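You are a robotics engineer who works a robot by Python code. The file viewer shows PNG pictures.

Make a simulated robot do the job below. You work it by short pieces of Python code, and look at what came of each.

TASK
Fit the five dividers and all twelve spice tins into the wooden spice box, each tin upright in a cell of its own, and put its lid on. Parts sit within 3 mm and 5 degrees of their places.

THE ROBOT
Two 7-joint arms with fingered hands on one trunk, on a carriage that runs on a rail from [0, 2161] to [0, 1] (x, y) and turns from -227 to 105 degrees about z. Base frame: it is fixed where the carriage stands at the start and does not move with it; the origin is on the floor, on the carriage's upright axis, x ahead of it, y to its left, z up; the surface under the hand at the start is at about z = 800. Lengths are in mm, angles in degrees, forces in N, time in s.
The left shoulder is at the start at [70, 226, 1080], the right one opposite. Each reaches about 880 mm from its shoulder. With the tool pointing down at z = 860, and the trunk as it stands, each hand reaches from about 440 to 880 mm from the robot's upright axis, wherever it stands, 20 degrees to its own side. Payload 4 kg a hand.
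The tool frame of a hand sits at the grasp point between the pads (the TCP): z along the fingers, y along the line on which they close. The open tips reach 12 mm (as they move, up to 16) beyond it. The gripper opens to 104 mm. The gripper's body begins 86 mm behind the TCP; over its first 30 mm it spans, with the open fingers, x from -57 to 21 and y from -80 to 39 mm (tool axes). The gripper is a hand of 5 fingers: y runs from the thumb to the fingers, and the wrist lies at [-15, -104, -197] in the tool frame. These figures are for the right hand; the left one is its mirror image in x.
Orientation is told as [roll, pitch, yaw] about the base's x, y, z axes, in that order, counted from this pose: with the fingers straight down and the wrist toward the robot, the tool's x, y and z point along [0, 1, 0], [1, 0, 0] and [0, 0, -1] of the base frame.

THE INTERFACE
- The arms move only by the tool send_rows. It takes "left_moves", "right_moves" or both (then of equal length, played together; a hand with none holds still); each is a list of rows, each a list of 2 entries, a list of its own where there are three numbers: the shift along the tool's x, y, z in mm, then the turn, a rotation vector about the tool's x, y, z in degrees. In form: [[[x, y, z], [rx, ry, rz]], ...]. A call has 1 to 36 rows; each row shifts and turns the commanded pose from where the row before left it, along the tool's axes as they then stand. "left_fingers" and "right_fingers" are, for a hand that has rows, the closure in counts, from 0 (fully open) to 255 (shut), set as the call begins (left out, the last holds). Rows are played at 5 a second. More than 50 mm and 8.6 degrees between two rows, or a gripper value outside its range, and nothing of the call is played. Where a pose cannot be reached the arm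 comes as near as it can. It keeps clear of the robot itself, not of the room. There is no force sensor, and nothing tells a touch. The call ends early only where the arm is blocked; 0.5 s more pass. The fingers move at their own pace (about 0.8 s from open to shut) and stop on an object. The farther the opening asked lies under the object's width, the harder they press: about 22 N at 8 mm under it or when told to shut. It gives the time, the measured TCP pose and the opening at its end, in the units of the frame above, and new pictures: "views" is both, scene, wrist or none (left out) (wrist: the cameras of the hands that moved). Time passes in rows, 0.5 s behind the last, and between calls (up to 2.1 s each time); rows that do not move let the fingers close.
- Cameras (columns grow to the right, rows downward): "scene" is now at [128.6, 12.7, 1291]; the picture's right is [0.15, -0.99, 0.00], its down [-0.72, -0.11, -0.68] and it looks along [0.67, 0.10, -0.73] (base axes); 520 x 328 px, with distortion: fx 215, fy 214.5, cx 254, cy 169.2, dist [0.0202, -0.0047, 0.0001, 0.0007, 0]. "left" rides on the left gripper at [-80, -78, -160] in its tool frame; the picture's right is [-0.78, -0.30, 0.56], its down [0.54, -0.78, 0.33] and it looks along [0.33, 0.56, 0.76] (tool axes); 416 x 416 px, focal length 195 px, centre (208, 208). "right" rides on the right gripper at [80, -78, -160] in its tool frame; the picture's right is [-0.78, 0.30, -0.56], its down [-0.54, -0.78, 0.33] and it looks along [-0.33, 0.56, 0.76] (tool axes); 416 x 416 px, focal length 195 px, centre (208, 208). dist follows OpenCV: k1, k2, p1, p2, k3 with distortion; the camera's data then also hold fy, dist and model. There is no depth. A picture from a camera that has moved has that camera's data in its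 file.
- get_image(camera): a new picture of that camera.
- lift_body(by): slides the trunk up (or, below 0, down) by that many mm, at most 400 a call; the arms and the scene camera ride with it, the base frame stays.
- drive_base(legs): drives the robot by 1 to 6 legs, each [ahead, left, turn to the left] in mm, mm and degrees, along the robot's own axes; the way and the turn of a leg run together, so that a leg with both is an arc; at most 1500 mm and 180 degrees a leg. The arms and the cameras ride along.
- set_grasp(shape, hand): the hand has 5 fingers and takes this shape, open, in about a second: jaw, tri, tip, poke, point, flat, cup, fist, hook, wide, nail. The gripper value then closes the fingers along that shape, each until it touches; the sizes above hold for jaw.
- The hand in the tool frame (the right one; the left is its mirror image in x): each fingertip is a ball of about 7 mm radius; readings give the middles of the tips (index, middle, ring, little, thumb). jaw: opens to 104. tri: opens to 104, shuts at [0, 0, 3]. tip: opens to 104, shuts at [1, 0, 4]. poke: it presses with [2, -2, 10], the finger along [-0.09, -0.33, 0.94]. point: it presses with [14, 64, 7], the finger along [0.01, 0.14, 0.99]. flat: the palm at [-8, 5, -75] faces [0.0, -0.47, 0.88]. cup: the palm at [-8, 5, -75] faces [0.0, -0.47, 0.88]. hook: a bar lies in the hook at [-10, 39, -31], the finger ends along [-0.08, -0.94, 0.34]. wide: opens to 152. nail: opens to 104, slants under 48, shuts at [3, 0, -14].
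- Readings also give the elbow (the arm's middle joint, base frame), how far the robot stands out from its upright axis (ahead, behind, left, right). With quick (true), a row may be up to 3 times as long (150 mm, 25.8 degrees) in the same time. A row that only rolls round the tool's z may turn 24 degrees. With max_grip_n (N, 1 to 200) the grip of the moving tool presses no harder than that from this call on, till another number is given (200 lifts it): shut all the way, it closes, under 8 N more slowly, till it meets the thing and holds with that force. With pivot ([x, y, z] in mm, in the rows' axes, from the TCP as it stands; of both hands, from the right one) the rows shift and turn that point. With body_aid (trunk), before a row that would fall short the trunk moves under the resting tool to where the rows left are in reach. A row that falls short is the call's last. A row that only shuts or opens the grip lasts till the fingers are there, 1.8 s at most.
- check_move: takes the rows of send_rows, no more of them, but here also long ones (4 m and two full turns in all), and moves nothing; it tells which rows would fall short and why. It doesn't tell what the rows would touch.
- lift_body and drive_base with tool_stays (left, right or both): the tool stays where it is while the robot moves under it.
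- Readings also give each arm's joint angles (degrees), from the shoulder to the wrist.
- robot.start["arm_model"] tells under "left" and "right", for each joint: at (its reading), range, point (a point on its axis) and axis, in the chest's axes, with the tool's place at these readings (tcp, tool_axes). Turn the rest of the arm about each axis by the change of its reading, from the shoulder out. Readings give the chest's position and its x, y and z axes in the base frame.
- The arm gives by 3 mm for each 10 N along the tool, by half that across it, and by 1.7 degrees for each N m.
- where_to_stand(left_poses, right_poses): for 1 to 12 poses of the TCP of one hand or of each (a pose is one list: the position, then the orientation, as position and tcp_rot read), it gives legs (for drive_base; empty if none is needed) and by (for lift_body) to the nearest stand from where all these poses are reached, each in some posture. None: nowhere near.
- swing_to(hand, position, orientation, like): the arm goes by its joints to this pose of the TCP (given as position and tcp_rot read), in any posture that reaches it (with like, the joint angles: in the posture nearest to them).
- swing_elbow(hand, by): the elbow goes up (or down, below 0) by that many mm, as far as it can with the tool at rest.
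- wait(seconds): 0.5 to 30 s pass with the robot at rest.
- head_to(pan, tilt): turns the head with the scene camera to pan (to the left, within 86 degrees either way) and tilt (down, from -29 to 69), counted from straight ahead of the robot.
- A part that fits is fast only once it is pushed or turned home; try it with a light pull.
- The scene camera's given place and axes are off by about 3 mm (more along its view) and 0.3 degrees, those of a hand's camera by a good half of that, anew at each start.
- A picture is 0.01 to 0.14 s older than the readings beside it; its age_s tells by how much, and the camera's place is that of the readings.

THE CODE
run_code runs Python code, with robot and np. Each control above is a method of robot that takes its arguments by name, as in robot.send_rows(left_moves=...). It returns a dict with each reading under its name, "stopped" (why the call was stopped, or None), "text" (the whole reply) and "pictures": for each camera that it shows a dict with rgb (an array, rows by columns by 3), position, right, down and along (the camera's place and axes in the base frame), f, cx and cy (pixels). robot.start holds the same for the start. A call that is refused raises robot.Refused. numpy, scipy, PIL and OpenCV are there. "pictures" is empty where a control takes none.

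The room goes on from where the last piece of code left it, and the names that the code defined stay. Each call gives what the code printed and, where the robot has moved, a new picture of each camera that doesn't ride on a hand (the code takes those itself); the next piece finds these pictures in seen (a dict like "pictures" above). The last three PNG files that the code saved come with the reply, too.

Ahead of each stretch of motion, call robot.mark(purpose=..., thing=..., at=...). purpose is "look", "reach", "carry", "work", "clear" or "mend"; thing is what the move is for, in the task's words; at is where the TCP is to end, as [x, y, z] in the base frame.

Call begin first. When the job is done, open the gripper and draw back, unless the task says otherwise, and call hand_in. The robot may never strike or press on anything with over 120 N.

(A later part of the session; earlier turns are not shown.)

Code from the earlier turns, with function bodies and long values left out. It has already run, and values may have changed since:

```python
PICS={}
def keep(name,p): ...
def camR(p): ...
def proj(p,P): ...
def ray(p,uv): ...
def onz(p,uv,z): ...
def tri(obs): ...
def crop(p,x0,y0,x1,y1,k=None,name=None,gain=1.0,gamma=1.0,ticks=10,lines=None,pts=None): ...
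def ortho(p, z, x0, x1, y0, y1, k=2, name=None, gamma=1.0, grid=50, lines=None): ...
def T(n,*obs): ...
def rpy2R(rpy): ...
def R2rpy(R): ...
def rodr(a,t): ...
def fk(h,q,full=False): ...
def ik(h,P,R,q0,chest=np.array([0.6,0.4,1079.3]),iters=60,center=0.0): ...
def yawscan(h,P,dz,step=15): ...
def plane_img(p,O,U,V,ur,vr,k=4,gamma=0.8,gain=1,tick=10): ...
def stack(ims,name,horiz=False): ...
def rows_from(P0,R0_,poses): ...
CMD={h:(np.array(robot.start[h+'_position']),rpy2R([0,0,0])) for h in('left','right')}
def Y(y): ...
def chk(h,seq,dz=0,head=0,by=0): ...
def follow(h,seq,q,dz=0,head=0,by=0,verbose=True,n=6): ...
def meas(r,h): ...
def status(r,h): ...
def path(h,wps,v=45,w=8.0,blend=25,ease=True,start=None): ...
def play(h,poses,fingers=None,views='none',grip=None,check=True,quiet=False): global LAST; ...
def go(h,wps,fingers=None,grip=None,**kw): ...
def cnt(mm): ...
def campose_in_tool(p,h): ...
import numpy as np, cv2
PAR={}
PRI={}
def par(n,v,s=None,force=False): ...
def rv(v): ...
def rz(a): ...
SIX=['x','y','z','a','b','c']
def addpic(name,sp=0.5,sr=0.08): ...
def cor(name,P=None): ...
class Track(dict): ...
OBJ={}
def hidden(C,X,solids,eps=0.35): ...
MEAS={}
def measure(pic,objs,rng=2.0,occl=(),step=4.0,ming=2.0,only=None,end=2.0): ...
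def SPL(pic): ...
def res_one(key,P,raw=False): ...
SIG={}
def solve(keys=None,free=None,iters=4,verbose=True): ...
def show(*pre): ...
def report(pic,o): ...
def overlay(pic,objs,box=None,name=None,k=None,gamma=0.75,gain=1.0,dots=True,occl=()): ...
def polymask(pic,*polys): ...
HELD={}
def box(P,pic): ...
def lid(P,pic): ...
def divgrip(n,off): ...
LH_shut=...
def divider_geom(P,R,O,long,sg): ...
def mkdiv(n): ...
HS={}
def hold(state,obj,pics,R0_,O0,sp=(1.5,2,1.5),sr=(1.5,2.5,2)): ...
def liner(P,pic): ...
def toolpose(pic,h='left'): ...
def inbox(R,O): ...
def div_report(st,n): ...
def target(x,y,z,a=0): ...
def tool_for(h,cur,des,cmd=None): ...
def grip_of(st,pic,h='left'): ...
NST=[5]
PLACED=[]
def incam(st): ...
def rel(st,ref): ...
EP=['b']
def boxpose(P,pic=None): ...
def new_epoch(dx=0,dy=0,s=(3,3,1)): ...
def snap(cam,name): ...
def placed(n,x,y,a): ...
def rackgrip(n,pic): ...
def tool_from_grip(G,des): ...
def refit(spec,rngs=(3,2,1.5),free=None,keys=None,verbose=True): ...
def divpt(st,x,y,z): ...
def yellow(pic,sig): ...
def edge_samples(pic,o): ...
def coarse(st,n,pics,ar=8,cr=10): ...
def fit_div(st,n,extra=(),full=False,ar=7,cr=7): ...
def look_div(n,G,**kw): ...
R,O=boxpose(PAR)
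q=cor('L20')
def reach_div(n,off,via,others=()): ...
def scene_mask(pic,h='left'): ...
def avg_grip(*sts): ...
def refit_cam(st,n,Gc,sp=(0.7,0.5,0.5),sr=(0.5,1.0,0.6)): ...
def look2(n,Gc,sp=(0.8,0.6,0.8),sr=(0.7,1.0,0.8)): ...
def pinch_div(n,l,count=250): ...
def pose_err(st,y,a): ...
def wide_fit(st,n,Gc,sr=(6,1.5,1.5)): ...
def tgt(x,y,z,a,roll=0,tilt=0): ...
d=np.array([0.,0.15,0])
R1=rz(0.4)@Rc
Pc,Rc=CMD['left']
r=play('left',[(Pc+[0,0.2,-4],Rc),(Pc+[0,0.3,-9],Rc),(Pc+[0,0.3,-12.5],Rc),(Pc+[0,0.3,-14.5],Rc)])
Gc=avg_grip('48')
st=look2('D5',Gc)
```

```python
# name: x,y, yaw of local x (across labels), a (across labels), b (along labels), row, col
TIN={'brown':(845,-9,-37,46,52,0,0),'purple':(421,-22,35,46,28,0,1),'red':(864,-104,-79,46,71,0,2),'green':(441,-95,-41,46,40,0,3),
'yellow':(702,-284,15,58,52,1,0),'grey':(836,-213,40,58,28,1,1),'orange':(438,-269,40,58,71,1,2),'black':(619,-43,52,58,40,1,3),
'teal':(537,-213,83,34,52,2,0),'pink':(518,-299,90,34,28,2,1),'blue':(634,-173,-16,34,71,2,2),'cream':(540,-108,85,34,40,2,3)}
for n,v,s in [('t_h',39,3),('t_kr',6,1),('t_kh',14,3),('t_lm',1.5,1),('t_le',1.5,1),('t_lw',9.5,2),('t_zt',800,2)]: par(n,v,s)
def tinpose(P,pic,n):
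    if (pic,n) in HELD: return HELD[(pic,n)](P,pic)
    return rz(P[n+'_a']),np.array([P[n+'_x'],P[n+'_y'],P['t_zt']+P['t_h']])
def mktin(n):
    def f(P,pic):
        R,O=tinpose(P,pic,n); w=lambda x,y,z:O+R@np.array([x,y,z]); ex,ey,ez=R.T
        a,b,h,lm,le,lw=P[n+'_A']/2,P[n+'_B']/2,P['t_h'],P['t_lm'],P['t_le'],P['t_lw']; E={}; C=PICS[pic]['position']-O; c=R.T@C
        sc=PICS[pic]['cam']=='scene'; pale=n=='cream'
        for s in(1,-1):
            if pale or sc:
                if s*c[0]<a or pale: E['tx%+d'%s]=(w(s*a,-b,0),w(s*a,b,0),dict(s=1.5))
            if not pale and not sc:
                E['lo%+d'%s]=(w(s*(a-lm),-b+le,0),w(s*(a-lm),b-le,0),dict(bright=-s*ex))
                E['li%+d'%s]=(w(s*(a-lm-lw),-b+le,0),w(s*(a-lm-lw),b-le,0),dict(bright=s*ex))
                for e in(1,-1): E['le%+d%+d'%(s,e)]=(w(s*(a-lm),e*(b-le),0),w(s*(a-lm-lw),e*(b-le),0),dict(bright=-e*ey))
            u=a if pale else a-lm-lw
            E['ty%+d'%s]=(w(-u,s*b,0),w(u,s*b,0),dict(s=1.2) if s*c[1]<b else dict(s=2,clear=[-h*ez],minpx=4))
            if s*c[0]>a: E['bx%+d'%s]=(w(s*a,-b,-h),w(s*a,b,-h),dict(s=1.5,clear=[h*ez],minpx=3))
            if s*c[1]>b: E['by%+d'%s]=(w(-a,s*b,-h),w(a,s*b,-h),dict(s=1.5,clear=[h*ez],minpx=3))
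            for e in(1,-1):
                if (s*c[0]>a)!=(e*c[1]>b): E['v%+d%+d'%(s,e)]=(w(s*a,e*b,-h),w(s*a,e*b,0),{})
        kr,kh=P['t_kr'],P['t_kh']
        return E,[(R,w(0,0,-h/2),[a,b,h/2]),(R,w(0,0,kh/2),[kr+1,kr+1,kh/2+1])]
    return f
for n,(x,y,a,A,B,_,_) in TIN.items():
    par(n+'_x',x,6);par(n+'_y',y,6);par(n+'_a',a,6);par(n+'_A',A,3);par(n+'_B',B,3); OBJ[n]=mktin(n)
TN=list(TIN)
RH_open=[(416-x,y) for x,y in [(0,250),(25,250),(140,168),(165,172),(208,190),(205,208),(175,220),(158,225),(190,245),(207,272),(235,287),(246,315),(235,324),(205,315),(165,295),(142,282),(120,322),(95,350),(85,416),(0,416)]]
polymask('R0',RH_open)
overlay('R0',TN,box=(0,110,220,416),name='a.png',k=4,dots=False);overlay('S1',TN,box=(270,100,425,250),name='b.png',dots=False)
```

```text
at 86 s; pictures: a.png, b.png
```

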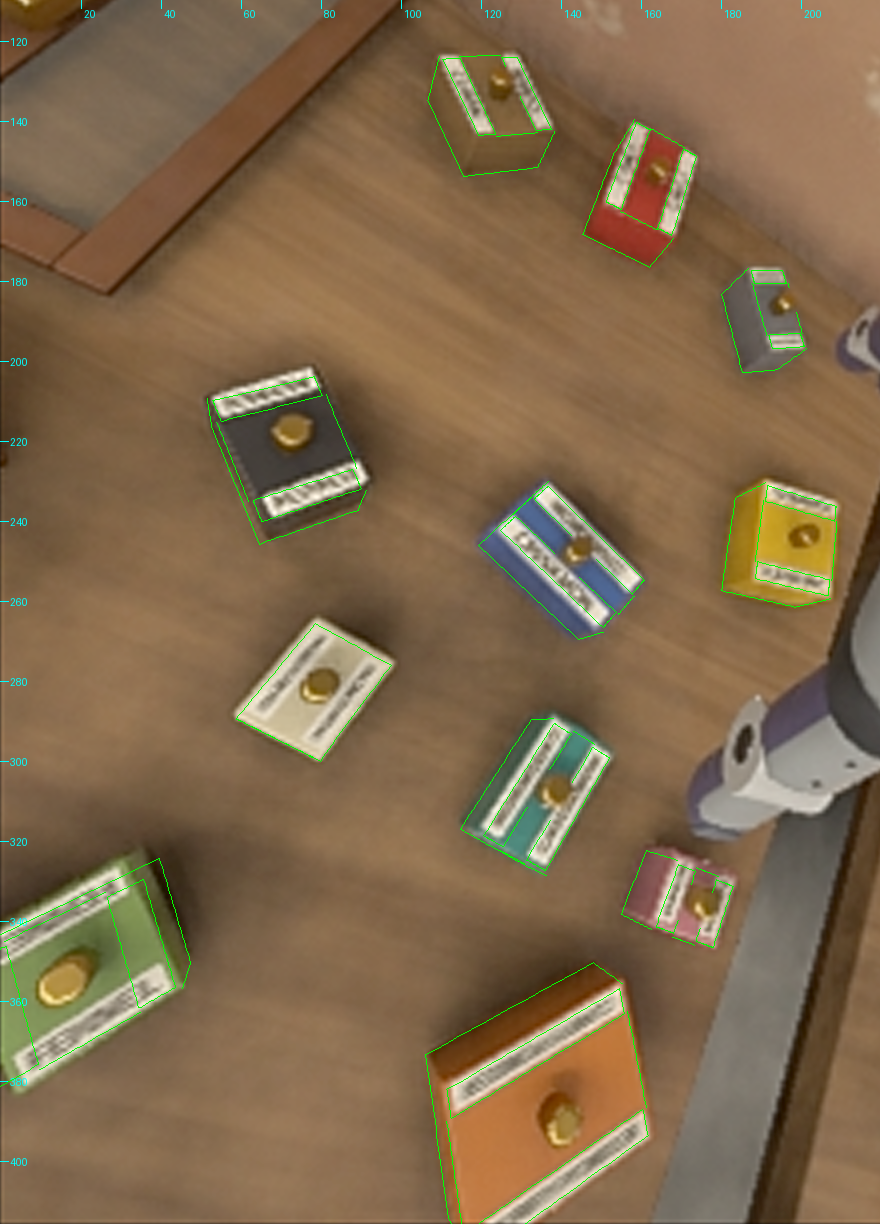

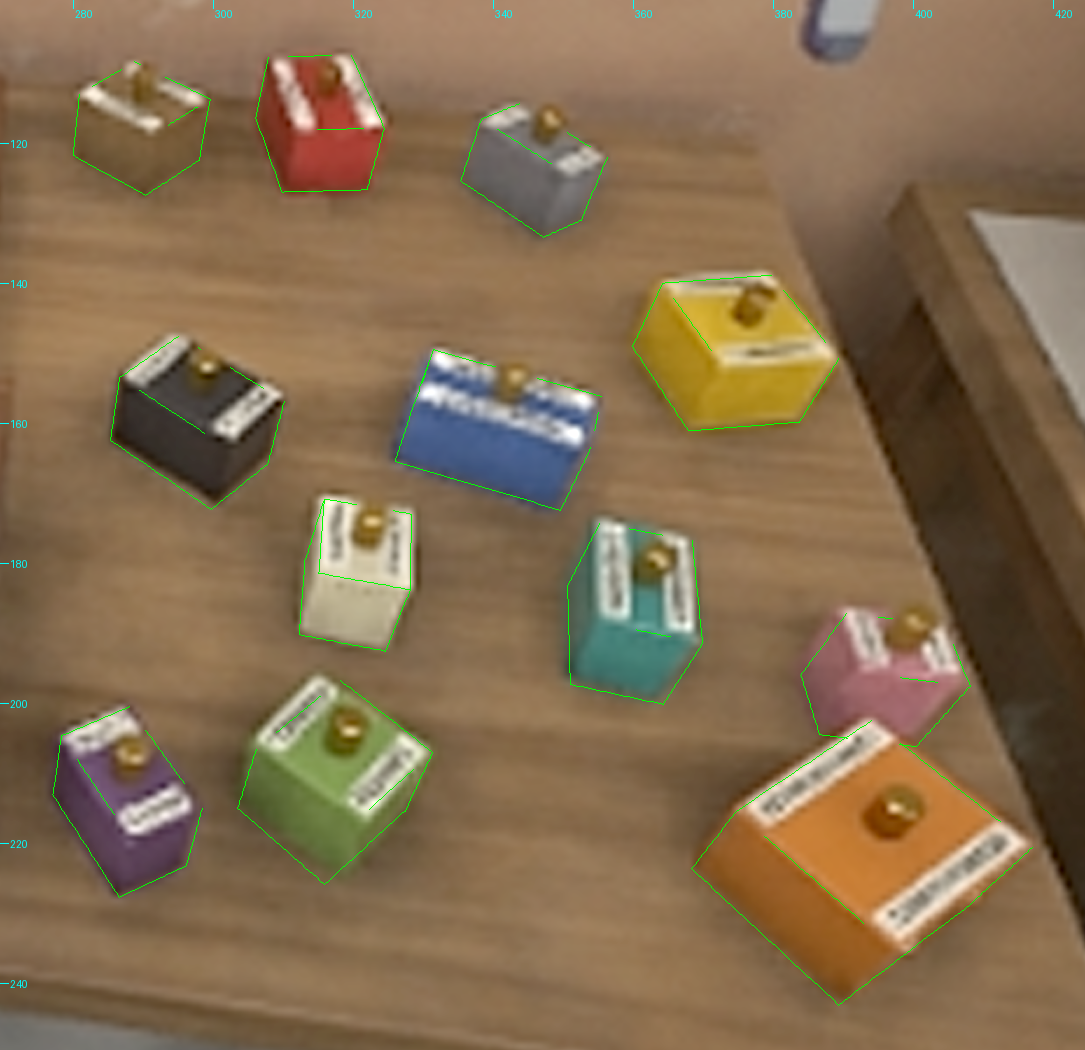

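```python
par('green_a',53,6,True)
def freeze(*pre,floor=0.02):
    for n in list(PAR):
        if n.startswith(pre) and n in SIG: PRI[n]=(PAR[n],max(SIG[n],floor))
solve(iters=1)
freeze('cam_left','b_','b1','b2','b3','b4','d_','n_','m_','inD1','inD4','inD2','inD3','pic_L','tab_z')
print(PAR['tab_z'])
for k in list(MEAS):
    if not (k[0] in('S0','S1','S4','S5','S25','S37','R0','L0','L1','L4','L5','L6') and k[1] in('box','lid')): MEAS.pop(k)
polymask('L6',LH_shut)
spec={'R0':[n for n in TN if n!='purple']+['lid'],'S0':TN,'S1':TN,'S25':TN,'S37':TN,'L5':['black'],'L37':['cream','teal','green','purple','pink','~box'],'L0':['red','brown']}
refit(spec,rngs=(2.5,1.8,1.3,1.2))
show('cam_right','cam_scene','t_',*[n+'_' for n in TN],'lid_')
overlay('R0',TN,box=(0,110,220,416),name='a.png',k=4);overlay('S1',TN,box=(270,100,425,250),name='b.png')
q=cor('L5'); R,O=tinpose(PAR,'L5','black')
def circ(O,R,r,z): return [O+R@np.array([r*np.cos(t),r*np.sin(t),z]) for t in np.linspace(0,2*np.pi,25)]
crop(q,305,75,395,150,k=10,gamma=0.7,lines=[circ(O,R,6,0),circ(O,R,6,14)]+[[A,B] for A,B,_ in OBJ['black'](PAR,'L5')[0].values()],name='c.png')
```

```text
N 28936 chi/N 0.16 step 0.355
800.4750407881382
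Traceback (most recent call last):
  File "code69", line 13, in <module>
    refit(spec,rngs=(2.5,1.8,1.3,1.2))
    ~~~~~^^^^^^^^^^^^^^^^^^^^^^^^^^^^^
  File "code36", line 12, in refit
    solve(keys=keys,free=free,iters=3,verbose=verbose)
    ~~~~~^^^^^^^^^^^^^^^^^^^^^^^^^^^^^^^^^^^^^^^^^^^^^
KeyError: 'v+1+1'
at 86 s; pictures: none, as the robot has not moved
```

```python
SKIP=dict(clear=[np.zeros(3)],skip=True)
def mktin(n):
    def f(P,pic):
        R,O=tinpose(P,pic,n); w=lambda x,y,z:O+R@np.array([x,y,z]); ex,ey,ez=R.T
        a,b,h,lm,le,lw=P[n+'_A']/2,P[n+'_B']/2,P['t_h'],P['t_lm'],P['t_le'],P['t_lw']; E={}; C=PICS[pic]['position']-O; c=R.T@C
        sc=PICS[pic]['cam']=='scene'; pale=n=='cream'
        for s in(1,-1):
            if pale or sc: E['tx%+d'%s]=(w(s*a,-b,0),w(s*a,b,0),dict(s=1.5) if (s*c[0]<a or pale) else SKIP)
            if not pale and not sc:
                E['lo%+d'%s]=(w(s*(a-lm),-b+le,0),w(s*(a-lm),b-le,0),dict(bright=-s*ex))
                E['li%+d'%s]=(w(s*(a-lm-lw),-b+le,0),w(s*(a-lm-lw),b-le,0),dict(bright=s*ex))
                for e in(1,-1): E['le%+d%+d'%(s,e)]=(w(s*(a-lm),e*(b-le),0),w(s*(a-lm-lw),e*(b-le),0),dict(bright=-e*ey))
            u=a if pale else a-lm-lw
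            E['ty%+d'%s]=(w(-u,s*b,0),w(u,s*b,0),dict(s=1.2) if s*c[1]<b else dict(s=2,clear=[-h*ez],minpx=4))
            E['bx%+d'%s]=(w(s*a,-b,-h),w(s*a,b,-h),dict(s=1.5,clear=[h*ez],minpx=3) if s*c[0]>a else SKIP)
            E['by%+d'%s]=(w(-a,s*b,-h),w(a,s*b,-h),dict(s=1.5,clear=[h*ez],minpx=3) if s*c[1]>b else SKIP)
            for e in(1,-1): E['v%+d%+d'%(s,e)]=(w(s*a,e*b,-h),w(s*a,e*b,0),{} if (s*c[0]>a)!=(e*c[1]>b) else SKIP)
        kr,kh=P['t_kr'],P['t_kh']
        return E,[(R,w(0,0,-h/2),[a,b,h/2]),(R,w(0,0,kh/2),[kr+1,kr+1,kh/2+1])]
    return f
for n in TN: OBJ[n]=mktin(n)
refit(spec,rngs=(2.5,1.8,1.3,1.2))
show('cam_right','cam_scene','t_',*[n+'_' for n in TN],'lid_')
overlay('R0',TN,box=(0,110,220,416),name='a.png',k=4);overlay('S1',TN,box=(270,100,425,250),name='b.png')
q=cor('L5'); R,O=tinpose(PAR,'L5','black')
def circ(O,R,r,z): return [O+R@np.array([r*np.cos(t),r*np.sin(t),z]) for t in np.linspace(0,2*np.pi,25)]
crop(q,305,75,395,150,k=10,gamma=0.7,lines=[circ(O,R,6,0),circ(O,R,6,14)]+[[A,B] for A,B,op in OBJ['black'](PAR,'L5')[0].values() if 'skip' not in op],name='c.png')
```

```text
N 3132 chi/N 0.21 step 0.273
N 3144 chi/N 0.20 step 0.130
N 3137 chi/N 0.20 step 0.107
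N 3128 chi/N 0.19 step 0.071
cam_right _x 0.33(0.73)  _y 0.07(0.64)  _z 0.97(0.63)  _a -0.19(0.09)  _b 0.20(0.11)  _c -0.03(0.09)
cam_scene _x -2.07(0.50)  _y 0.20(0.49)  _z 0.73(0.39)  _a -0.26(0.05)  _b 0.38(0.05)  _c 0.09(0.05)
t_ h 39.22(0.17)  kr 6.00(1.00)  kh 14.00(3.00)  lm 0.59(0.07)  le 1.49(0.10)  lw 10.16(0.06)  zt 799.87(0.37)
brown_ x 845.89(0.44)  y -7.84(0.32)  a -37.58(0.52)  A 46.88(0.30)  B 52.84(0.42)
purple_ x 420.91(0.30)  y -20.64(0.23)  a 33.18(0.95)  A 45.97(0.40)  B 28.59(0.42)
red_ x 862.76(0.48)  y -103.61(0.34)  a -78.56(0.30)  A 46.43(0.23)  B 70.81(0.43)
green_ x 443.33(0.25)  y -94.14(0.26)  a 54.65(0.35)  A 46.54(0.19)  B 41.26(0.34)
yellow_ x 704.05(0.45)  y -283.20(0.44)  a 15.03(0.68)  A 58.80(0.32)  B 52.33(0.37)
grey_ x 835.61(0.72)  y -211.57(0.60)  a 40.30(2.04)  A 58.79(0.49)  B 29.88(1.23)
orange_ x 439.47(0.32)  y -269.11(0.40)  a 40.51(0.20)  A 58.67(0.22)  B 71.32(0.30)
black_ x 622.11(0.26)  y -42.71(0.21)  a 55.97(0.17)  A 58.33(0.16)  B 39.86(0.22)
teal_ x 539.05(0.32)  y -211.49(0.32)  a 81.63(0.30)  A 34.28(0.19)  B 52.83(0.28)
pink_ x 520.61(0.36)  y -297.24(0.42)  a 90.73(0.66)  A 34.45(0.31)  B 30.57(0.31)
blue_ x 634.31(0.32)  y -171.04(0.31)  a -16.96(0.27)  A 34.56(0.23)  B 70.17(0.29)
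cream_ x 542.13(0.29)  y -107.85(0.26)  a 82.23(0.59)  A 35.30(0.26)  B 40.78(0.34)
lid_ x 769.24(0.37)  y 158.80(0.21)  a 3.75(0.07)  L 254.54(0.42)  W 191.58(0.27)  z 812.43(0.35)  f 20.57(0.14)  m 20.00(4.00)
at 86 s; pictures: a.png, b.png, c.png
```

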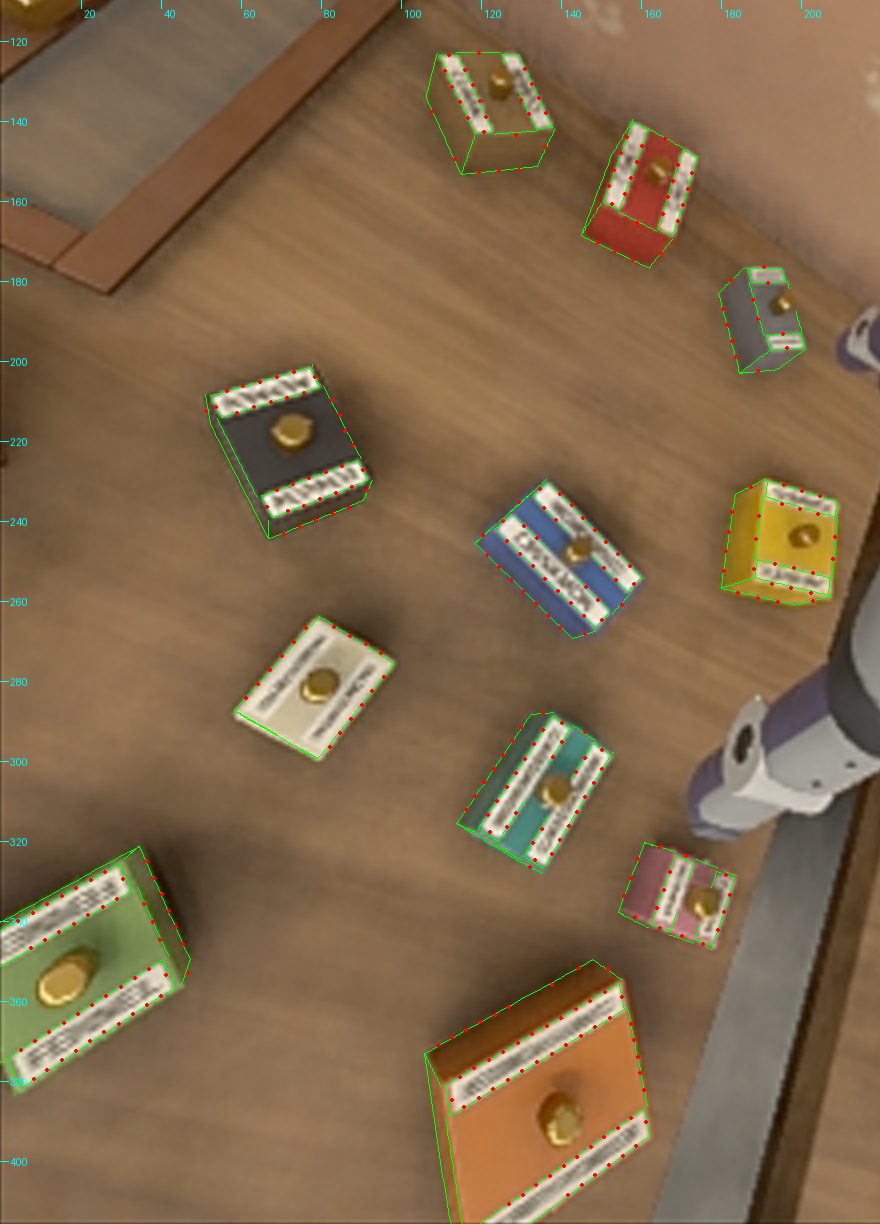

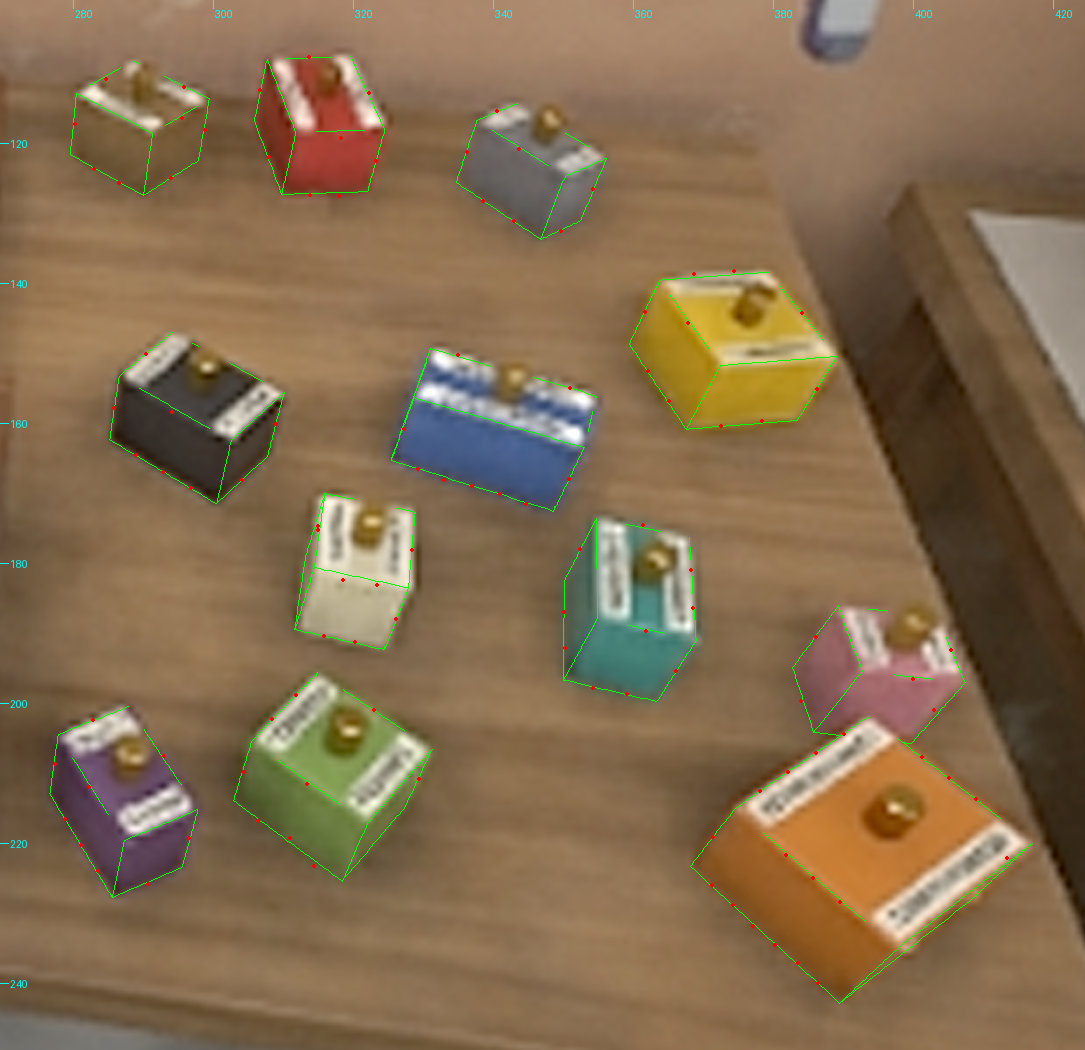

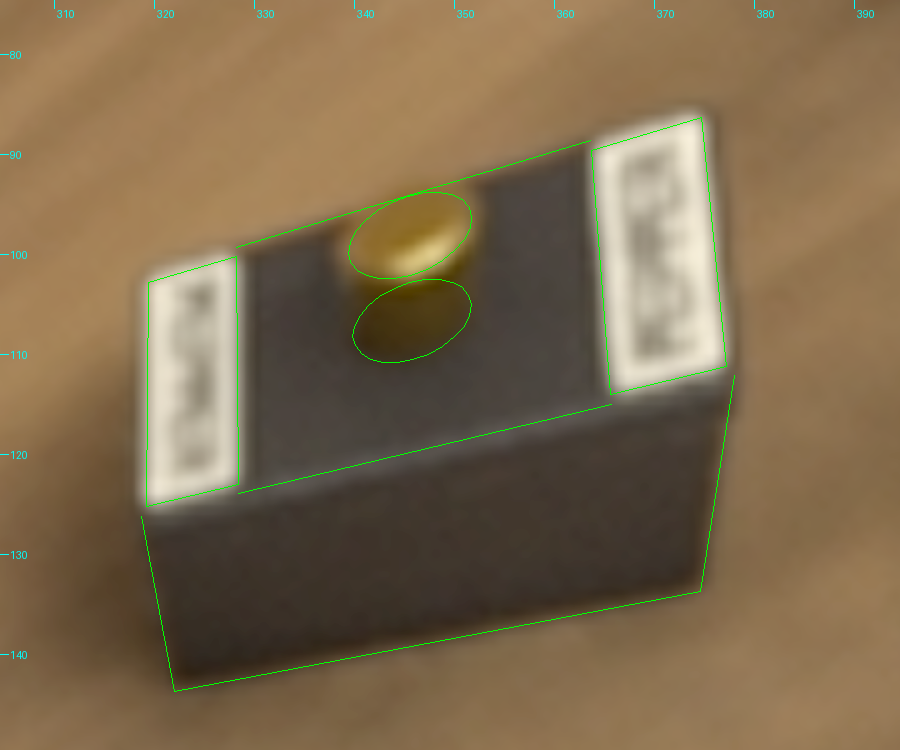

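```python
ROWX=[-56.1,6.1,62.2]; COLY=[84.5,34.2,-25.1,-90.5]
def hand_spheres(y0,sx=1):
    caps=[((1,y0,4),(5,y0+11,-5),7.5,8.5),((5,y0+11,-5),(8,y0+19,-28),8.5,9.5),((8,y0+19,-28),(12,28,-70),9.5,10),((0,-y0,3),(0,-y0-12.5,-20),8,9.5),((0,-y0-12.5,-20),(0,-40,-52),9.5,12)]
    C=[];r=[]
    for A,B,ra,rb in caps:
        for t in np.linspace(0,1,8): C.append((np.array(A)*(1-t)+np.array(B)*t)*[sx,1,1]); r.append(ra*(1-t)+rb*t)
    return np.array(C),np.array(r)
def wall_clear(cx,cy,z,R,y0=16):
    C,r=hand_spheres(y0); X=np.array([cx,cy,z])+C@R.T
    d=np.minimum(87.5-np.abs(X[:,0]),118.7-np.abs(X[:,1])); up=np.maximum(X[:,2]-874.5,0)
    return (np.where(d>0,np.hypot(d,up),np.where(up>0,up,d))-r).min()
YS=np.arange(-180,180,15)
print(' '*8,' '.join('%4d'%y for y in YS))
for n in TN:
    row,col=TIN[n][5:]
    print('%-8s'%n,' '.join('%4.0f'%min(9,wall_clear(ROWX[row],COLY[col],862.5,Y(y))) for y in YS))
def ymap(P,head,by,dz,q0=None,step=15):
    Rz=rz(-head); ch=np.array([0.6,0.4,1079.3+dz]); Pl=Rz@(np.array(P,float)-[0,by,0]); out={}
    sh=np.array([70,-225.]); y0=int(round((np.degrees(np.arctan2(*(Pl[:2]-sh)[::-1]))+head-10)/step)*step)
    q0=ik('right',Pl,Rz@Y(y0),[60,55,-60,95,-110,70,-150],ch,center=0.3,iters=25)[0]
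    for sg in(1,-1):
        q=q0
        for y in range(y0,sg*200,sg*step):
            q,e,a,mg=ik('right',Pl,Rz@Y(y),q,ch,center=0.3,iters=12)
            if e>1 or a>0.5:
                if y!=y0 and abs(y-y0)>45: break
                continue
            out[y]=mg
    return out
import time;t0=time.time()
Rb,Ob=boxpose(PAR)
def fmt(o): return ' '.join('%4d'%o[y] if y in o else '   -' for y in YS)
for head,by,dz in((30,0,50),(30,120,50),(40,60,50)):
    print('stand',head,by,dz); print(' '*10,' '.join('%4d'%y for y in YS))
    for n in('brown','red','grey','yellow','pink','orange','purple'): print('%-10s'%n,fmt(ymap([PAR[n+'_x'],PAR[n+'_y'],851],head,by,dz)))
    for n in('brown','teal','green','cream'): print('%-10s'%('c_'+n),fmt(ymap(Ob+Rb@[ROWX[TIN[n][5]],COLY[TIN[n][6]],890],head,by,dz)))
    print('%-10s'%'lid',fmt(ymap([769,159,825],head,by,dz)))
print(time.time()-t0)
```

```text
-180 -165 -150 -135 -120 -105  -90  -75  -60  -45  -30  -15    0   15   30   45   60   75   90  105  120  135  150  165
brown      -7   -4   -0    6    3    0   -0    0    3    4    0   -2   -3   -2    0   -0   -3   -5   -4   -2    2   -3   -6   -7
purple     -7   -4   -0    6    9    9    9    9    9    4    0   -2   -3   -2    0    4    9    9    9    9    2   -3   -6   -7
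red        -7   -4   -0    6    9    9    9    9    9    4    0   -2   -3   -2    0    4    9    9    9    9    2   -3   -6   -7
green      -7   -4   -1   -5   -9  -10  -10   -7   -3    3    0   -2   -3   -2    0    1   -2   -5   -6   -5   -2   -3   -6   -7
yellow      9    9    9    7    3    0   -0    0    3    7    9    9    9    9    5   -0   -3   -5   -4   -2    2    8    9    9
grey        9    9    9    9    9    9    9    9    9    9    9    9    9    9    9    9    9    9    9    9    9    9    9    9
orange      9    9    9    9    9    9    9    9    9    9    9    9    9    9    9    9    9    9    9    9    9    9    9    9
black       9    6   -1   -5   -9  -10  -10   -7   -3    3    9    9    9    9    6    1   -2   -5   -6   -5   -2    1    6    9
teal       -8   -7   -5   -1    3    0   -0    0   -3   -8  -12  -13  -13  -10   -6   -0   -3   -5   -4   -2    2   -1   -5   -7
pink       -8   -7   -5   -1    4    9    9    3   -3   -8  -12  -13  -13  -10   -6   -0    7    9    9    9    4   -1   -5   -7
blue       -8   -7   -5   -1    4    9    9    3   -3   -8  -12  -13  -13  -10   -6   -0    7    9    9    9    4   -1   -5   -7
cream      -8   -7   -5   -5   -9  -10  -10   -7   -3   -8  -12  -13  -13  -10   -6   -0   -2   -5   -6   -5   -2   -1   -5   -7
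stand 30 0 50
           -180 -165 -150 -135 -120 -105  -90  -75  -60  -45  -30  -15    0   15   30   45   60   75   90  105  120  135  150  165
brown         -    -    -    -    -    -    -    -   19   36   43   42   45   29    2    -    -    -    -    -    -    -    -    -
red           -    -    -    -    -    -    -    -   30   40   42   43   38   15    -    -    -    -    -    -    -    -    -    -
grey          -    -    -    -    -    -   21   28   33   39   38   41   31    5    -    -    -    -    -    -    -    -    -    -
yellow        0    1    3    5    7    9   11   15   22   31   32   36   44   17    -    -    -    -    -    -    -    -    -    -
pink         31   29   27   26   26   25   19   14   10    7    7    7   10   14   19   17   15   15   14    8    1    0    -    -
orange       29   26   23   18   14    9    3    -    -    -    -    -    -    0    4    9   14   13   12    5    0    -    -    -
purple       29   24   20   18   17   16   16   15   10    5    0    -    -    -    -    -    -    1    -    -    -    -    -    -
c_brown      28   21   15   10    8    7    8   10   13   17   20   23   27   31   29   28   28   30   14    -    -    -    -    -
c_teal        -    -    -    -    0    0    2    7   12   16   21   26   31   37   38   41   36   11    -    -    -    -    -    -
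c_green      30   25   21   18   16   16   16   17   18   20   15    9    5    2    0    1    3    7    0    -    -    -    -    -
c_cream      19   15   11   10    9   10   12   13   15   17   18   20   20   18   18   20   23    0    -    -    -    -    -    -
lid           -    -    -    -    -    -    -    -    -   29   37   41   41   43   34    7    -    -    -    -    -    -    -    -
stand 30 120 50
           -180 -165 -150 -135 -120 -105  -90  -75  -60  -45  -30  -15    0   15   30   45   60   75   90  105  120  135  150  165
brown         -    -    -    -    -    -    -   27   32   38   40   41   39   16    -    -    -    -    -    -    -    -    -    -
red           -    -    -    -    -    -    -   22   38   42   42   44   23    -    -    -    -    -    -    -    -    -    -    -
grey          -    -    -    -    -    -   19   34   40   39   41   34    9    -    -    -    -    -    -    -    -    -    -    -
yellow        -    -    4    7    9   11   16   25   37   40   44   41   17    -    -    -    -    -    -    -    -    -    -    -
pink         29   31   30   30   31   31   26   21   19   18   19   18   17   17   17   18   19   20   14    7    0    -    -    -
orange       27   27   26   24   19   14    9    5    3    3    4    6    6    8   11   13   15   16   10    3    -    -    -    -
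purple        -    -    -    -    -    -    -    -    -    -    -    -    -    -    -    -    -    -    -    -    -    -    -    -
c_brown      31   25   20   17   15   15   15   17   18   20   21   19   15   11    9    8   10   13    6    -    -    -    -    -
c_teal       19   13   10    8    7    8   10   13   15   18   20   23   27   26   25   26   29    4    -    -    -    -    -    -
c_green      24   20   16   14   13   13   13   12    7    1    -    -    -    -    -    -    -    0    3    2    0    -    -    -
c_cream      16   12   10    8    8    8    9   10   10   10   12   11    9    9   10   14    3    -    -    -    -    -    -    -
lid           -    -    -    -    -    -    -   19   24   30   36   36   35   39   29    0    -    -    -    -    -    -    -    -
stand 40 60 50
           -180 -165 -150 -135 -120 -105  -90  -75  -60  -45  -30  -15    0   15   30   45   60   75   90  105  120  135  150  165
brown         -    -    -    -    -    -   15   22   28   34   37   37   41   25    0    -    -    -    -    -    -    -    -    -
red           -    -    -    -    -    -   16   27   32   38   37   40   33    7    -    -    -    -    -    -    -    -    -    -
grey          -    -    -    -    -   19   23   27   33   35   39   44   21    -    -    -    -    -    -    -    -    -    -    -
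yellow        -    -    7   16   25   33   35   40   38   35   33   30   25   21   22   24   26   24   15    3    -    -    -    -
pink         28   27   27   26   26   24   19   15   12   11   11    7    6    9   13   15   17   19   13    7    1    -    -    -
orange       22   22   22   18   12    7    3    -    -    -    -    -    -    -    -    -    -    -    -    -    -    -    -    -
purple        -    -    -    -    -    -    -    -    -    -    -    -    -    -    -    -    -    -    -    -    -    -    -    -
c_brown      32   26   21   17   15   14   14   15   16   18   20   21   17   13   10    9   10   13   15    -    -    -    -    -
c_teal       21   15   10    8    7    8    9   11   13   16   18   20   24   26   25   26   28   12    -    -    -    -    -    -
c_green      25   22   18   15   13   12   12   12    8    2    -    -    -    -    -    -    -    -    -    -    -    -    -    -
c_cream      18   13   10    8    7    7    7    7    7    7    7    9    6    6    7    9   14    -    -    -    -    -    -    -
lid           -    -    -    -    -    -   12   17   22   27   33   35   33   36   36   10    -    -    -    -    -    -    -    -
7.904717683792114
at 86 s; pictures: none, as the robot has not moved
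```

```python
Pc,Rc=CMD['left']
robot.mark(purpose='clear',thing='last short divider',at=[500.,440.,1060.])
r=play('left',[(Pc+[0,0,1.5],Rc),(Pc+[0,0,2],Rc)],fingers=cnt(16))
r=go('left',[(Pc+[0,0,30],Rc),(Pc[0],Pc[1]+10,915,86),(500,440,1060,10)],v=[20,35,48])
robot.mark(purpose='reach',thing='black spice tin',at=[622.,-43.,851.])
LAST=r=robot.set_grasp(shape='tip',hand='right'); print(r['right_fingertips'],r['right_opening'],r['right_position'],r['right_tcp_rot'])
CMD['right']=(np.array(r['right_position']),Y(0))
r=go('right',[(618,-48,960,17),(622,-43,905,19.6)],fingers=cnt(30),v=[45,30])
print(r['right_fingertips'])
NST[0]=100
snap('right','R100');snap('scene','S100')
crop(PICS['R100'],0,0,416,416,k=3,name='a.png',ticks=20,gamma=0.8);crop(PICS['S100'],150,40,440,250,k=4,name='b.png',ticks=20,gamma=0.8)
```

```text
t 86.7 stopped None | left pos [487.5 102.1 838. ] rot [5.0, -2.0, 89.8] open 14.0 | meas-cmd [-0.6 -0.   0.1] [-0.12 -0.14  0.25] | q [ 110.    8. -124.   93.  105.  -99.  163.]
t 90.1 stopped None | left pos [ 497.8  438.9 1059.4] rot [-0.3, 0.1, 10.0] open 16.0 | meas-cmd [-2.2 -1.1 -0.6] [-0.31  0.05  0.  ] | q [ 143.   80. -117.  107.   84.  -81.   35.]
[[0.1, 58.1, 2.1], [-9.5, -3.1, -44.1], [-24.3, -7.4, -52.1], [-36.2, -8.8, -55.0], [-0.7, -58.9, 1.5]] 97.8 [597.4, -180.6, 1068.9] [0.1, -0.1, 0.1]
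t 93.2 stopped None | right pos [622.9 -42.7 905.2] rot [0.0, 0.0, 19.6] open 30.1 | meas-cmd [0.9 0.3 0.2] [0. 0. 0.] | q [  80.   28.  -72.   94. -124.   77. -135.]
[[-0.2, 21.0, 4.1], [-8.7, -3.8, -46.9], [-25.1, -7.4, -55.1], [-36.3, -7.5, -61.6], [-0.4, -23.1, 3.3]]
at 93 s; pictures: scene, a.png, b.png
```

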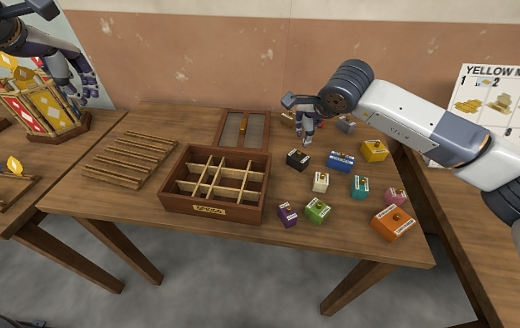

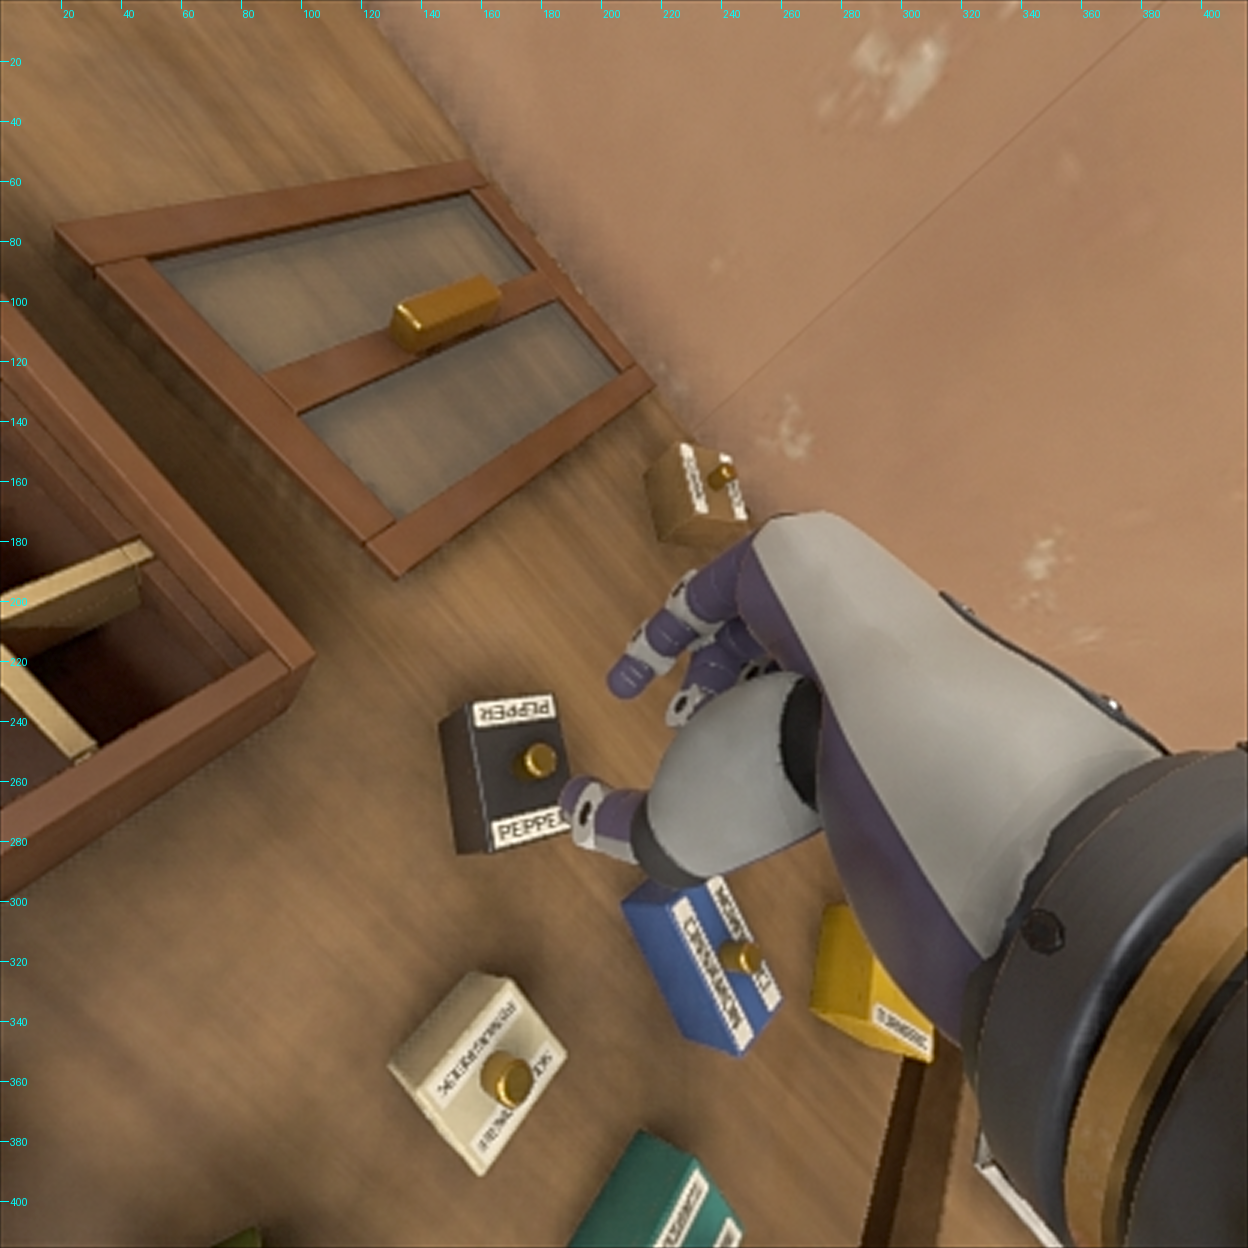

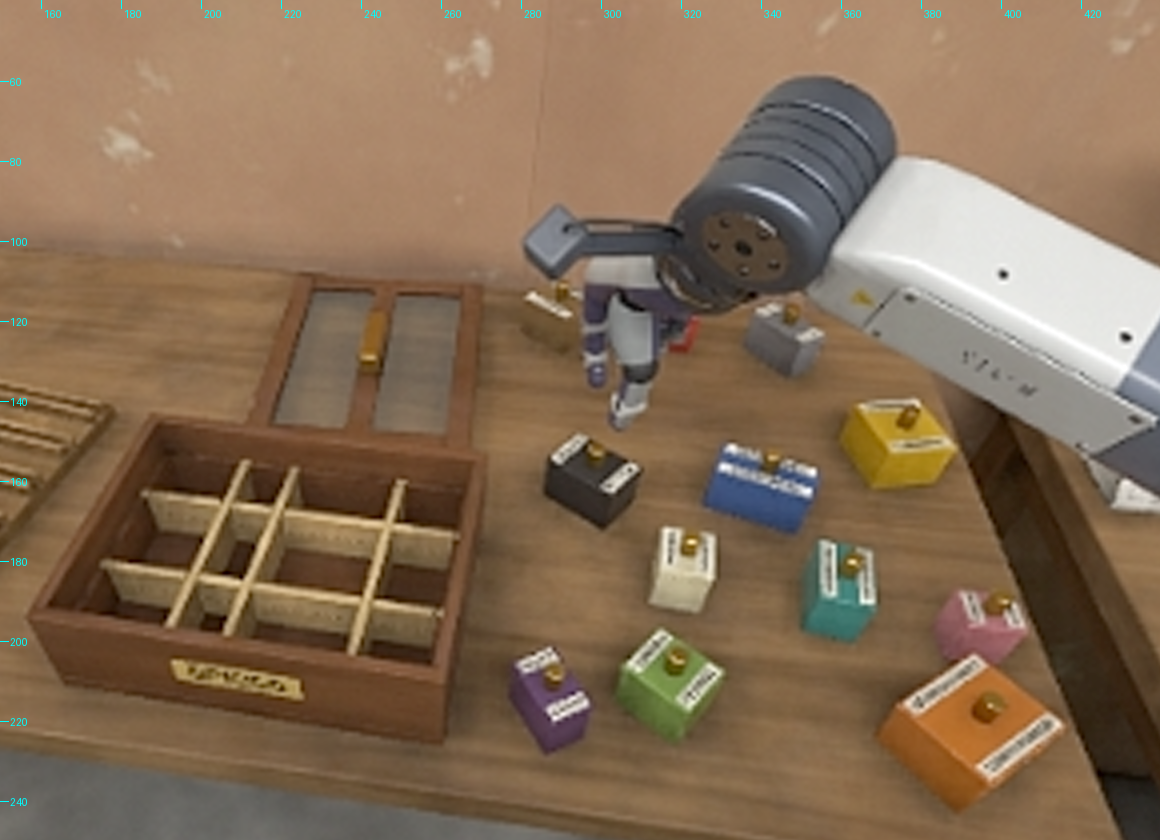

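```python
RBODY=[(416,250),(390,250),(313,196),(275,170),(255,173)]
RBASE=[(274,277),(290,315),(322,350),(326,390),(352,416),(416,416)]
RH_tip_open=[RBODY+[(222,193),(202,224),(206,233),(214,231),(226,220),(221,238),(226,243),(218,255),(215,263),(193,258),(186,266),(190,282),(212,288),(226,296),(240,291)]+RBASE]
polymask('R100',*RH_tip_open); scene_mask('S100','right')
new_epoch(s=(1,1,0.3))
for p in('R100','S100'):
    PICS[p]['ep']=EP[-1]
    for o in PLACED: HELD[(p,o)]=HS['in'+o]
refit({'R100':['black','cream','blue','brown','yellow','teal','lid','box','liner','D5','D1'],'S100':['box','black','cream','blue','teal','green','purple','orange','pink','yellow']},rngs=(3,2,1.3))
show('cam_right','t_','black_','cream_',EP[-1]+'_','pic_R100','inD5')
overlay('R100',['black','cream','blue','brown','yellow','teal','box','liner','D5','D1'],box=(0,140,330,416),name='a.png')
q=cor('R100'); Pt,Rt=toolpose('R100','right')
L=[]
for n in('black','cream'):
    R,O=tinpose(PAR,'R100',n); L+=[circ(O,R,6,0),circ(O,R,6.5,14.5)]
ft=[Pt+Rt@np.array(f) for f in np.array(PICS['R100']['read']['right_fingertips'])[[0,4]]]
L+=[[f+7*(np.cos(t)*q['right']+np.sin(t)*q['down']) for t in np.linspace(0,6.3,25)] for f in ft]
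crop(q,130,190,250,380,k=6,lines=L,gamma=0.75,name='b.png')
```

```text
N 3993 chi/N 0.20 step 0.301
N 3997 chi/N 0.20 step 0.237
N 3993 chi/N 0.20 step 0.029
cam_right _x 0.62(0.47)  _y 1.17(0.44)  _z 0.95(0.44)  _a -0.22(0.07)  _b 0.29(0.07)  _c -0.09(0.07)
t_ h 39.26(0.13)  kr 6.00(1.00)  kh 14.00(3.00)  lm 0.66(0.06)  le 1.73(0.08)  lw 10.03(0.05)  zt 799.91(0.32)
black_ x 622.06(0.24)  y -42.70(0.19)  a 55.95(0.15)  A 58.33(0.13)  B 40.26(0.16)
cream_ x 541.94(0.23)  y -107.53(0.23)  a 83.87(0.34)  A 35.32(0.16)  B 41.11(0.17)
b5_ x 488.32(0.21)  y 166.01(0.19)  a -1.53(0.06)
pic_R100 _x -0.47(0.39)  _y -0.63(0.38)  _z -0.21(0.36)  _a 0.05(0.06)  _b 0.04(0.06)  _c 0.03(0.06)
inD5 _x -0.53(0.23)  _y -64.71(0.39)  _z -0.94(0.93)  _a 90.02(0.14)  _r -0.20(0.24)  _t 0.18(0.28)
at 93 s; pictures: a.png, b.png
```

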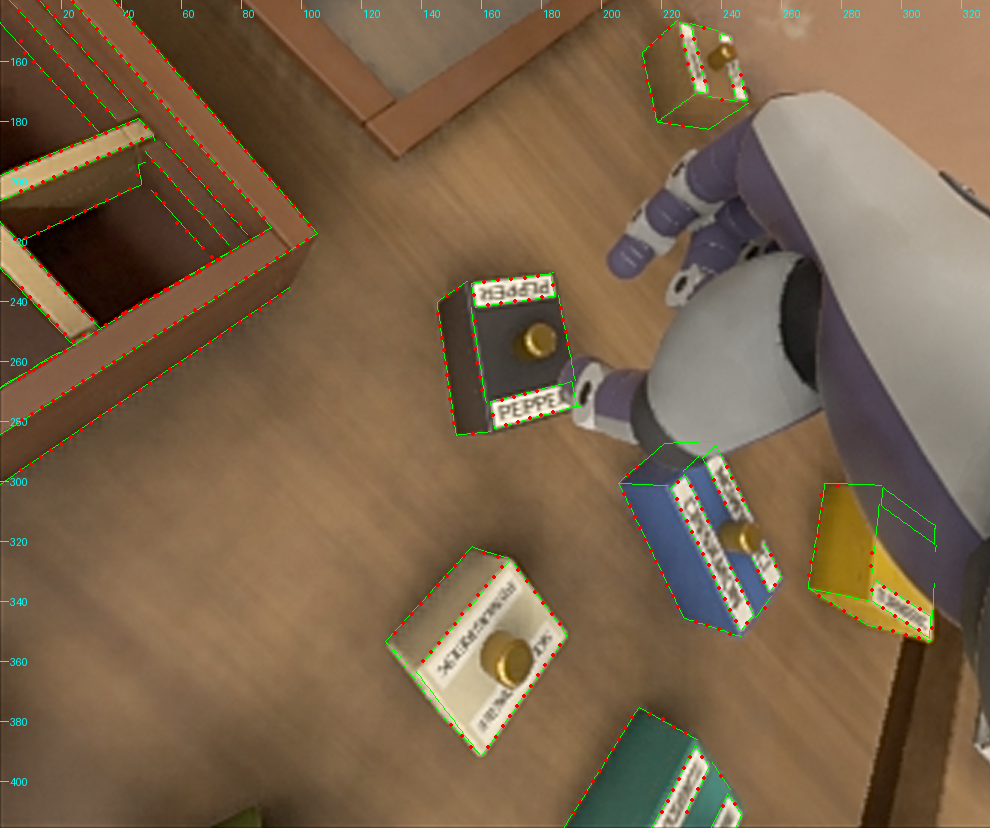

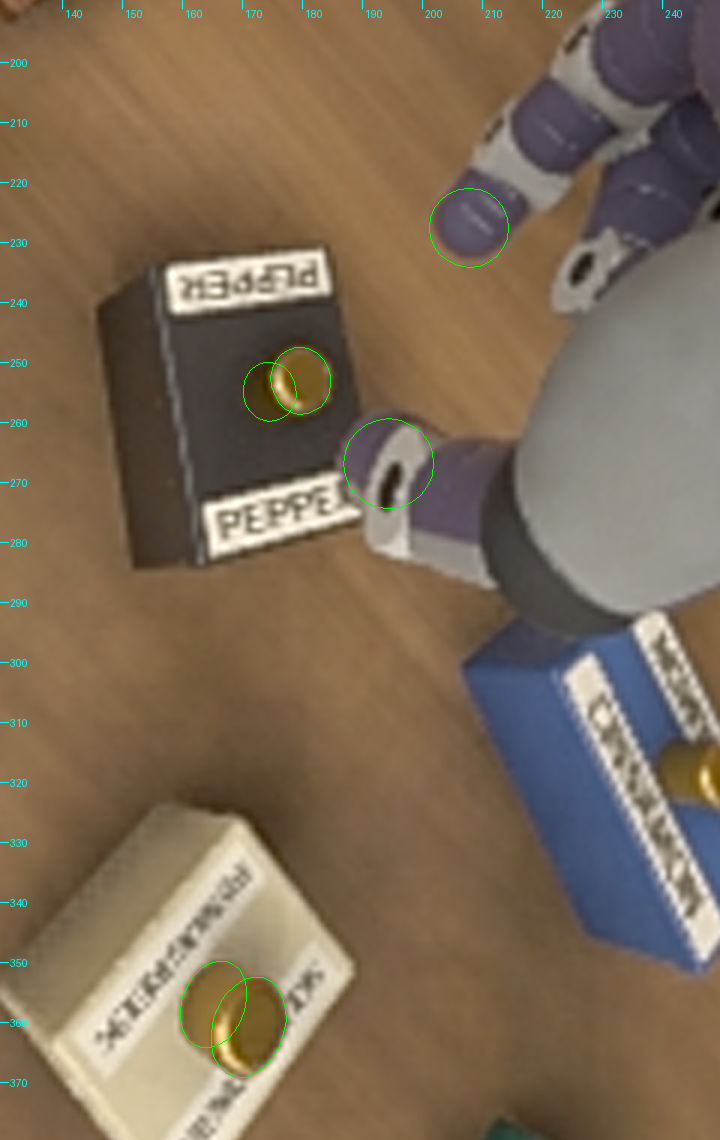

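```python
freeze('cam_right','cam_scene','t_h','t_l','t_zt',*[n+s_ for n in TN for s_ in('_A','_B')],floor=0.05)
def knob(n): return np.array([PAR[n+'_x'],PAR[n+'_y'],PAR['t_zt']+PAR['t_h']])
def tool_true(pic,h='right'):
    # tool pose from the (vision-corrected) camera pose of this picture and the nominal mount
    p=PICS[pic]; b=np.array([PAR.get('pic_%s_%s'%(pic,k),0) for k in SIX]); u,_,vt=np.linalg.svd(camR(p)); C=u@vt@rv(b[3:]).T
    Rt=C.T@MOUNT[1]; return p['position']+b[:3]-Rt@MOUNT[0],Rt
def _mount():
    Ms=[];Ps=[]
    for k,p in PICS.items():
        if p['cam']=='left' and 'read' in p and 'left_position' in p['read']:
            P,R=meas(p['read'],'left'); Ps.append(R.T@(p['position']-P)); Ms.append(camR(p)@R)
    M=np.mean(Ms,0); P=np.mean(Ps,0); print(P,np.std(Ps,0),M)
    M=np.diag([-1,1,1])@M@np.diag([-1,1,1]); u,_,vt=np.linalg.svd(M); return P*[-1,1,1],u@vt
MOUNT=_mount(); print(MOUNT, tool_true('R100'))
def see_tin(n,others=(),mask=None):
    NST[0]+=1; p='R%d'%NST[0]; snap('right',p); polymask(p,*(mask or RH_tip_open))
    for o in PLACED: HELD[(p,o)]=HS['in'+o]
    obs=[n]+list(others)
    refit({p:obs},rngs=(3,2,1.3),keys=[(p,o) for o in obs],free=lambda k:k.startswith('pic_'+p+'_'),verbose=False)
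    Pt,Rt=tool_true(p); g=Rt.T@(knob(n)-Pt); print(p,'knob base in tool',g.round(2)); show('pic_'+p+'_')
    return p,g
K=knob('black'); Pm=tool_true('R100')[0]; corr=CMD['right'][0]-Pm
r=go('right',[(K[0]+corr[0],K[1]+corr[1],870,19.6),(K[0]+corr[0],K[1]+corr[1],852,19.6)],v=[25,12])
p,g=see_tin('black',['cream','blue','box','lid'])
overlay(p,['black'],box=(130,180,270,310),name='a.png',k=7)
```

```text
[ -80.07564496  -77.45521559 -159.06319171] [1.09392832 0.96395285 0.76691629] [[-0.77593323 -0.29573902  0.55715482]
 [ 0.53490734 -0.77667278  0.33269771]
 [ 0.33433203  0.55617477  0.76086228]]
(array([  80.07564496,  -77.45521559, -159.06319171]), array([[-0.77595435,  0.29574847, -0.55716038],
       [-0.53489848, -0.77666109,  0.3326878 ],
       [-0.33433288,  0.55617479,  0.76084895]])) (array([622.34271807, -42.16365559, 907.5835378 ]), array([[-3.34392824e-01,  9.42432346e-01, -1.64696599e-03],
       [ 9.42433772e-01,  3.34392599e-01, -4.18252545e-04],
       [ 1.56558510e-04, -1.69201702e-03, -9.99998556e-01]]))
t 94.4 stopped None | right pos [622.7 -42.9 851.6] rot [0.0, 0.0, 19.6] open 28.9 | meas-cmd [ 1.   0.6 -0.4] [0. 0. 0.] | q [  75.   28.  -74.   94. -129.   72. -134.]
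R101 knob base in tool [-0.77 -0.07 14.53]
pic_R101_ x 0.18(0.09)  y -0.29(0.14)  z 0.59(0.09)  a -0.00(0.02)  b 0.08(0.03)  c 0.00(0.02)
at 94 s; pictures: scene, a.png
```

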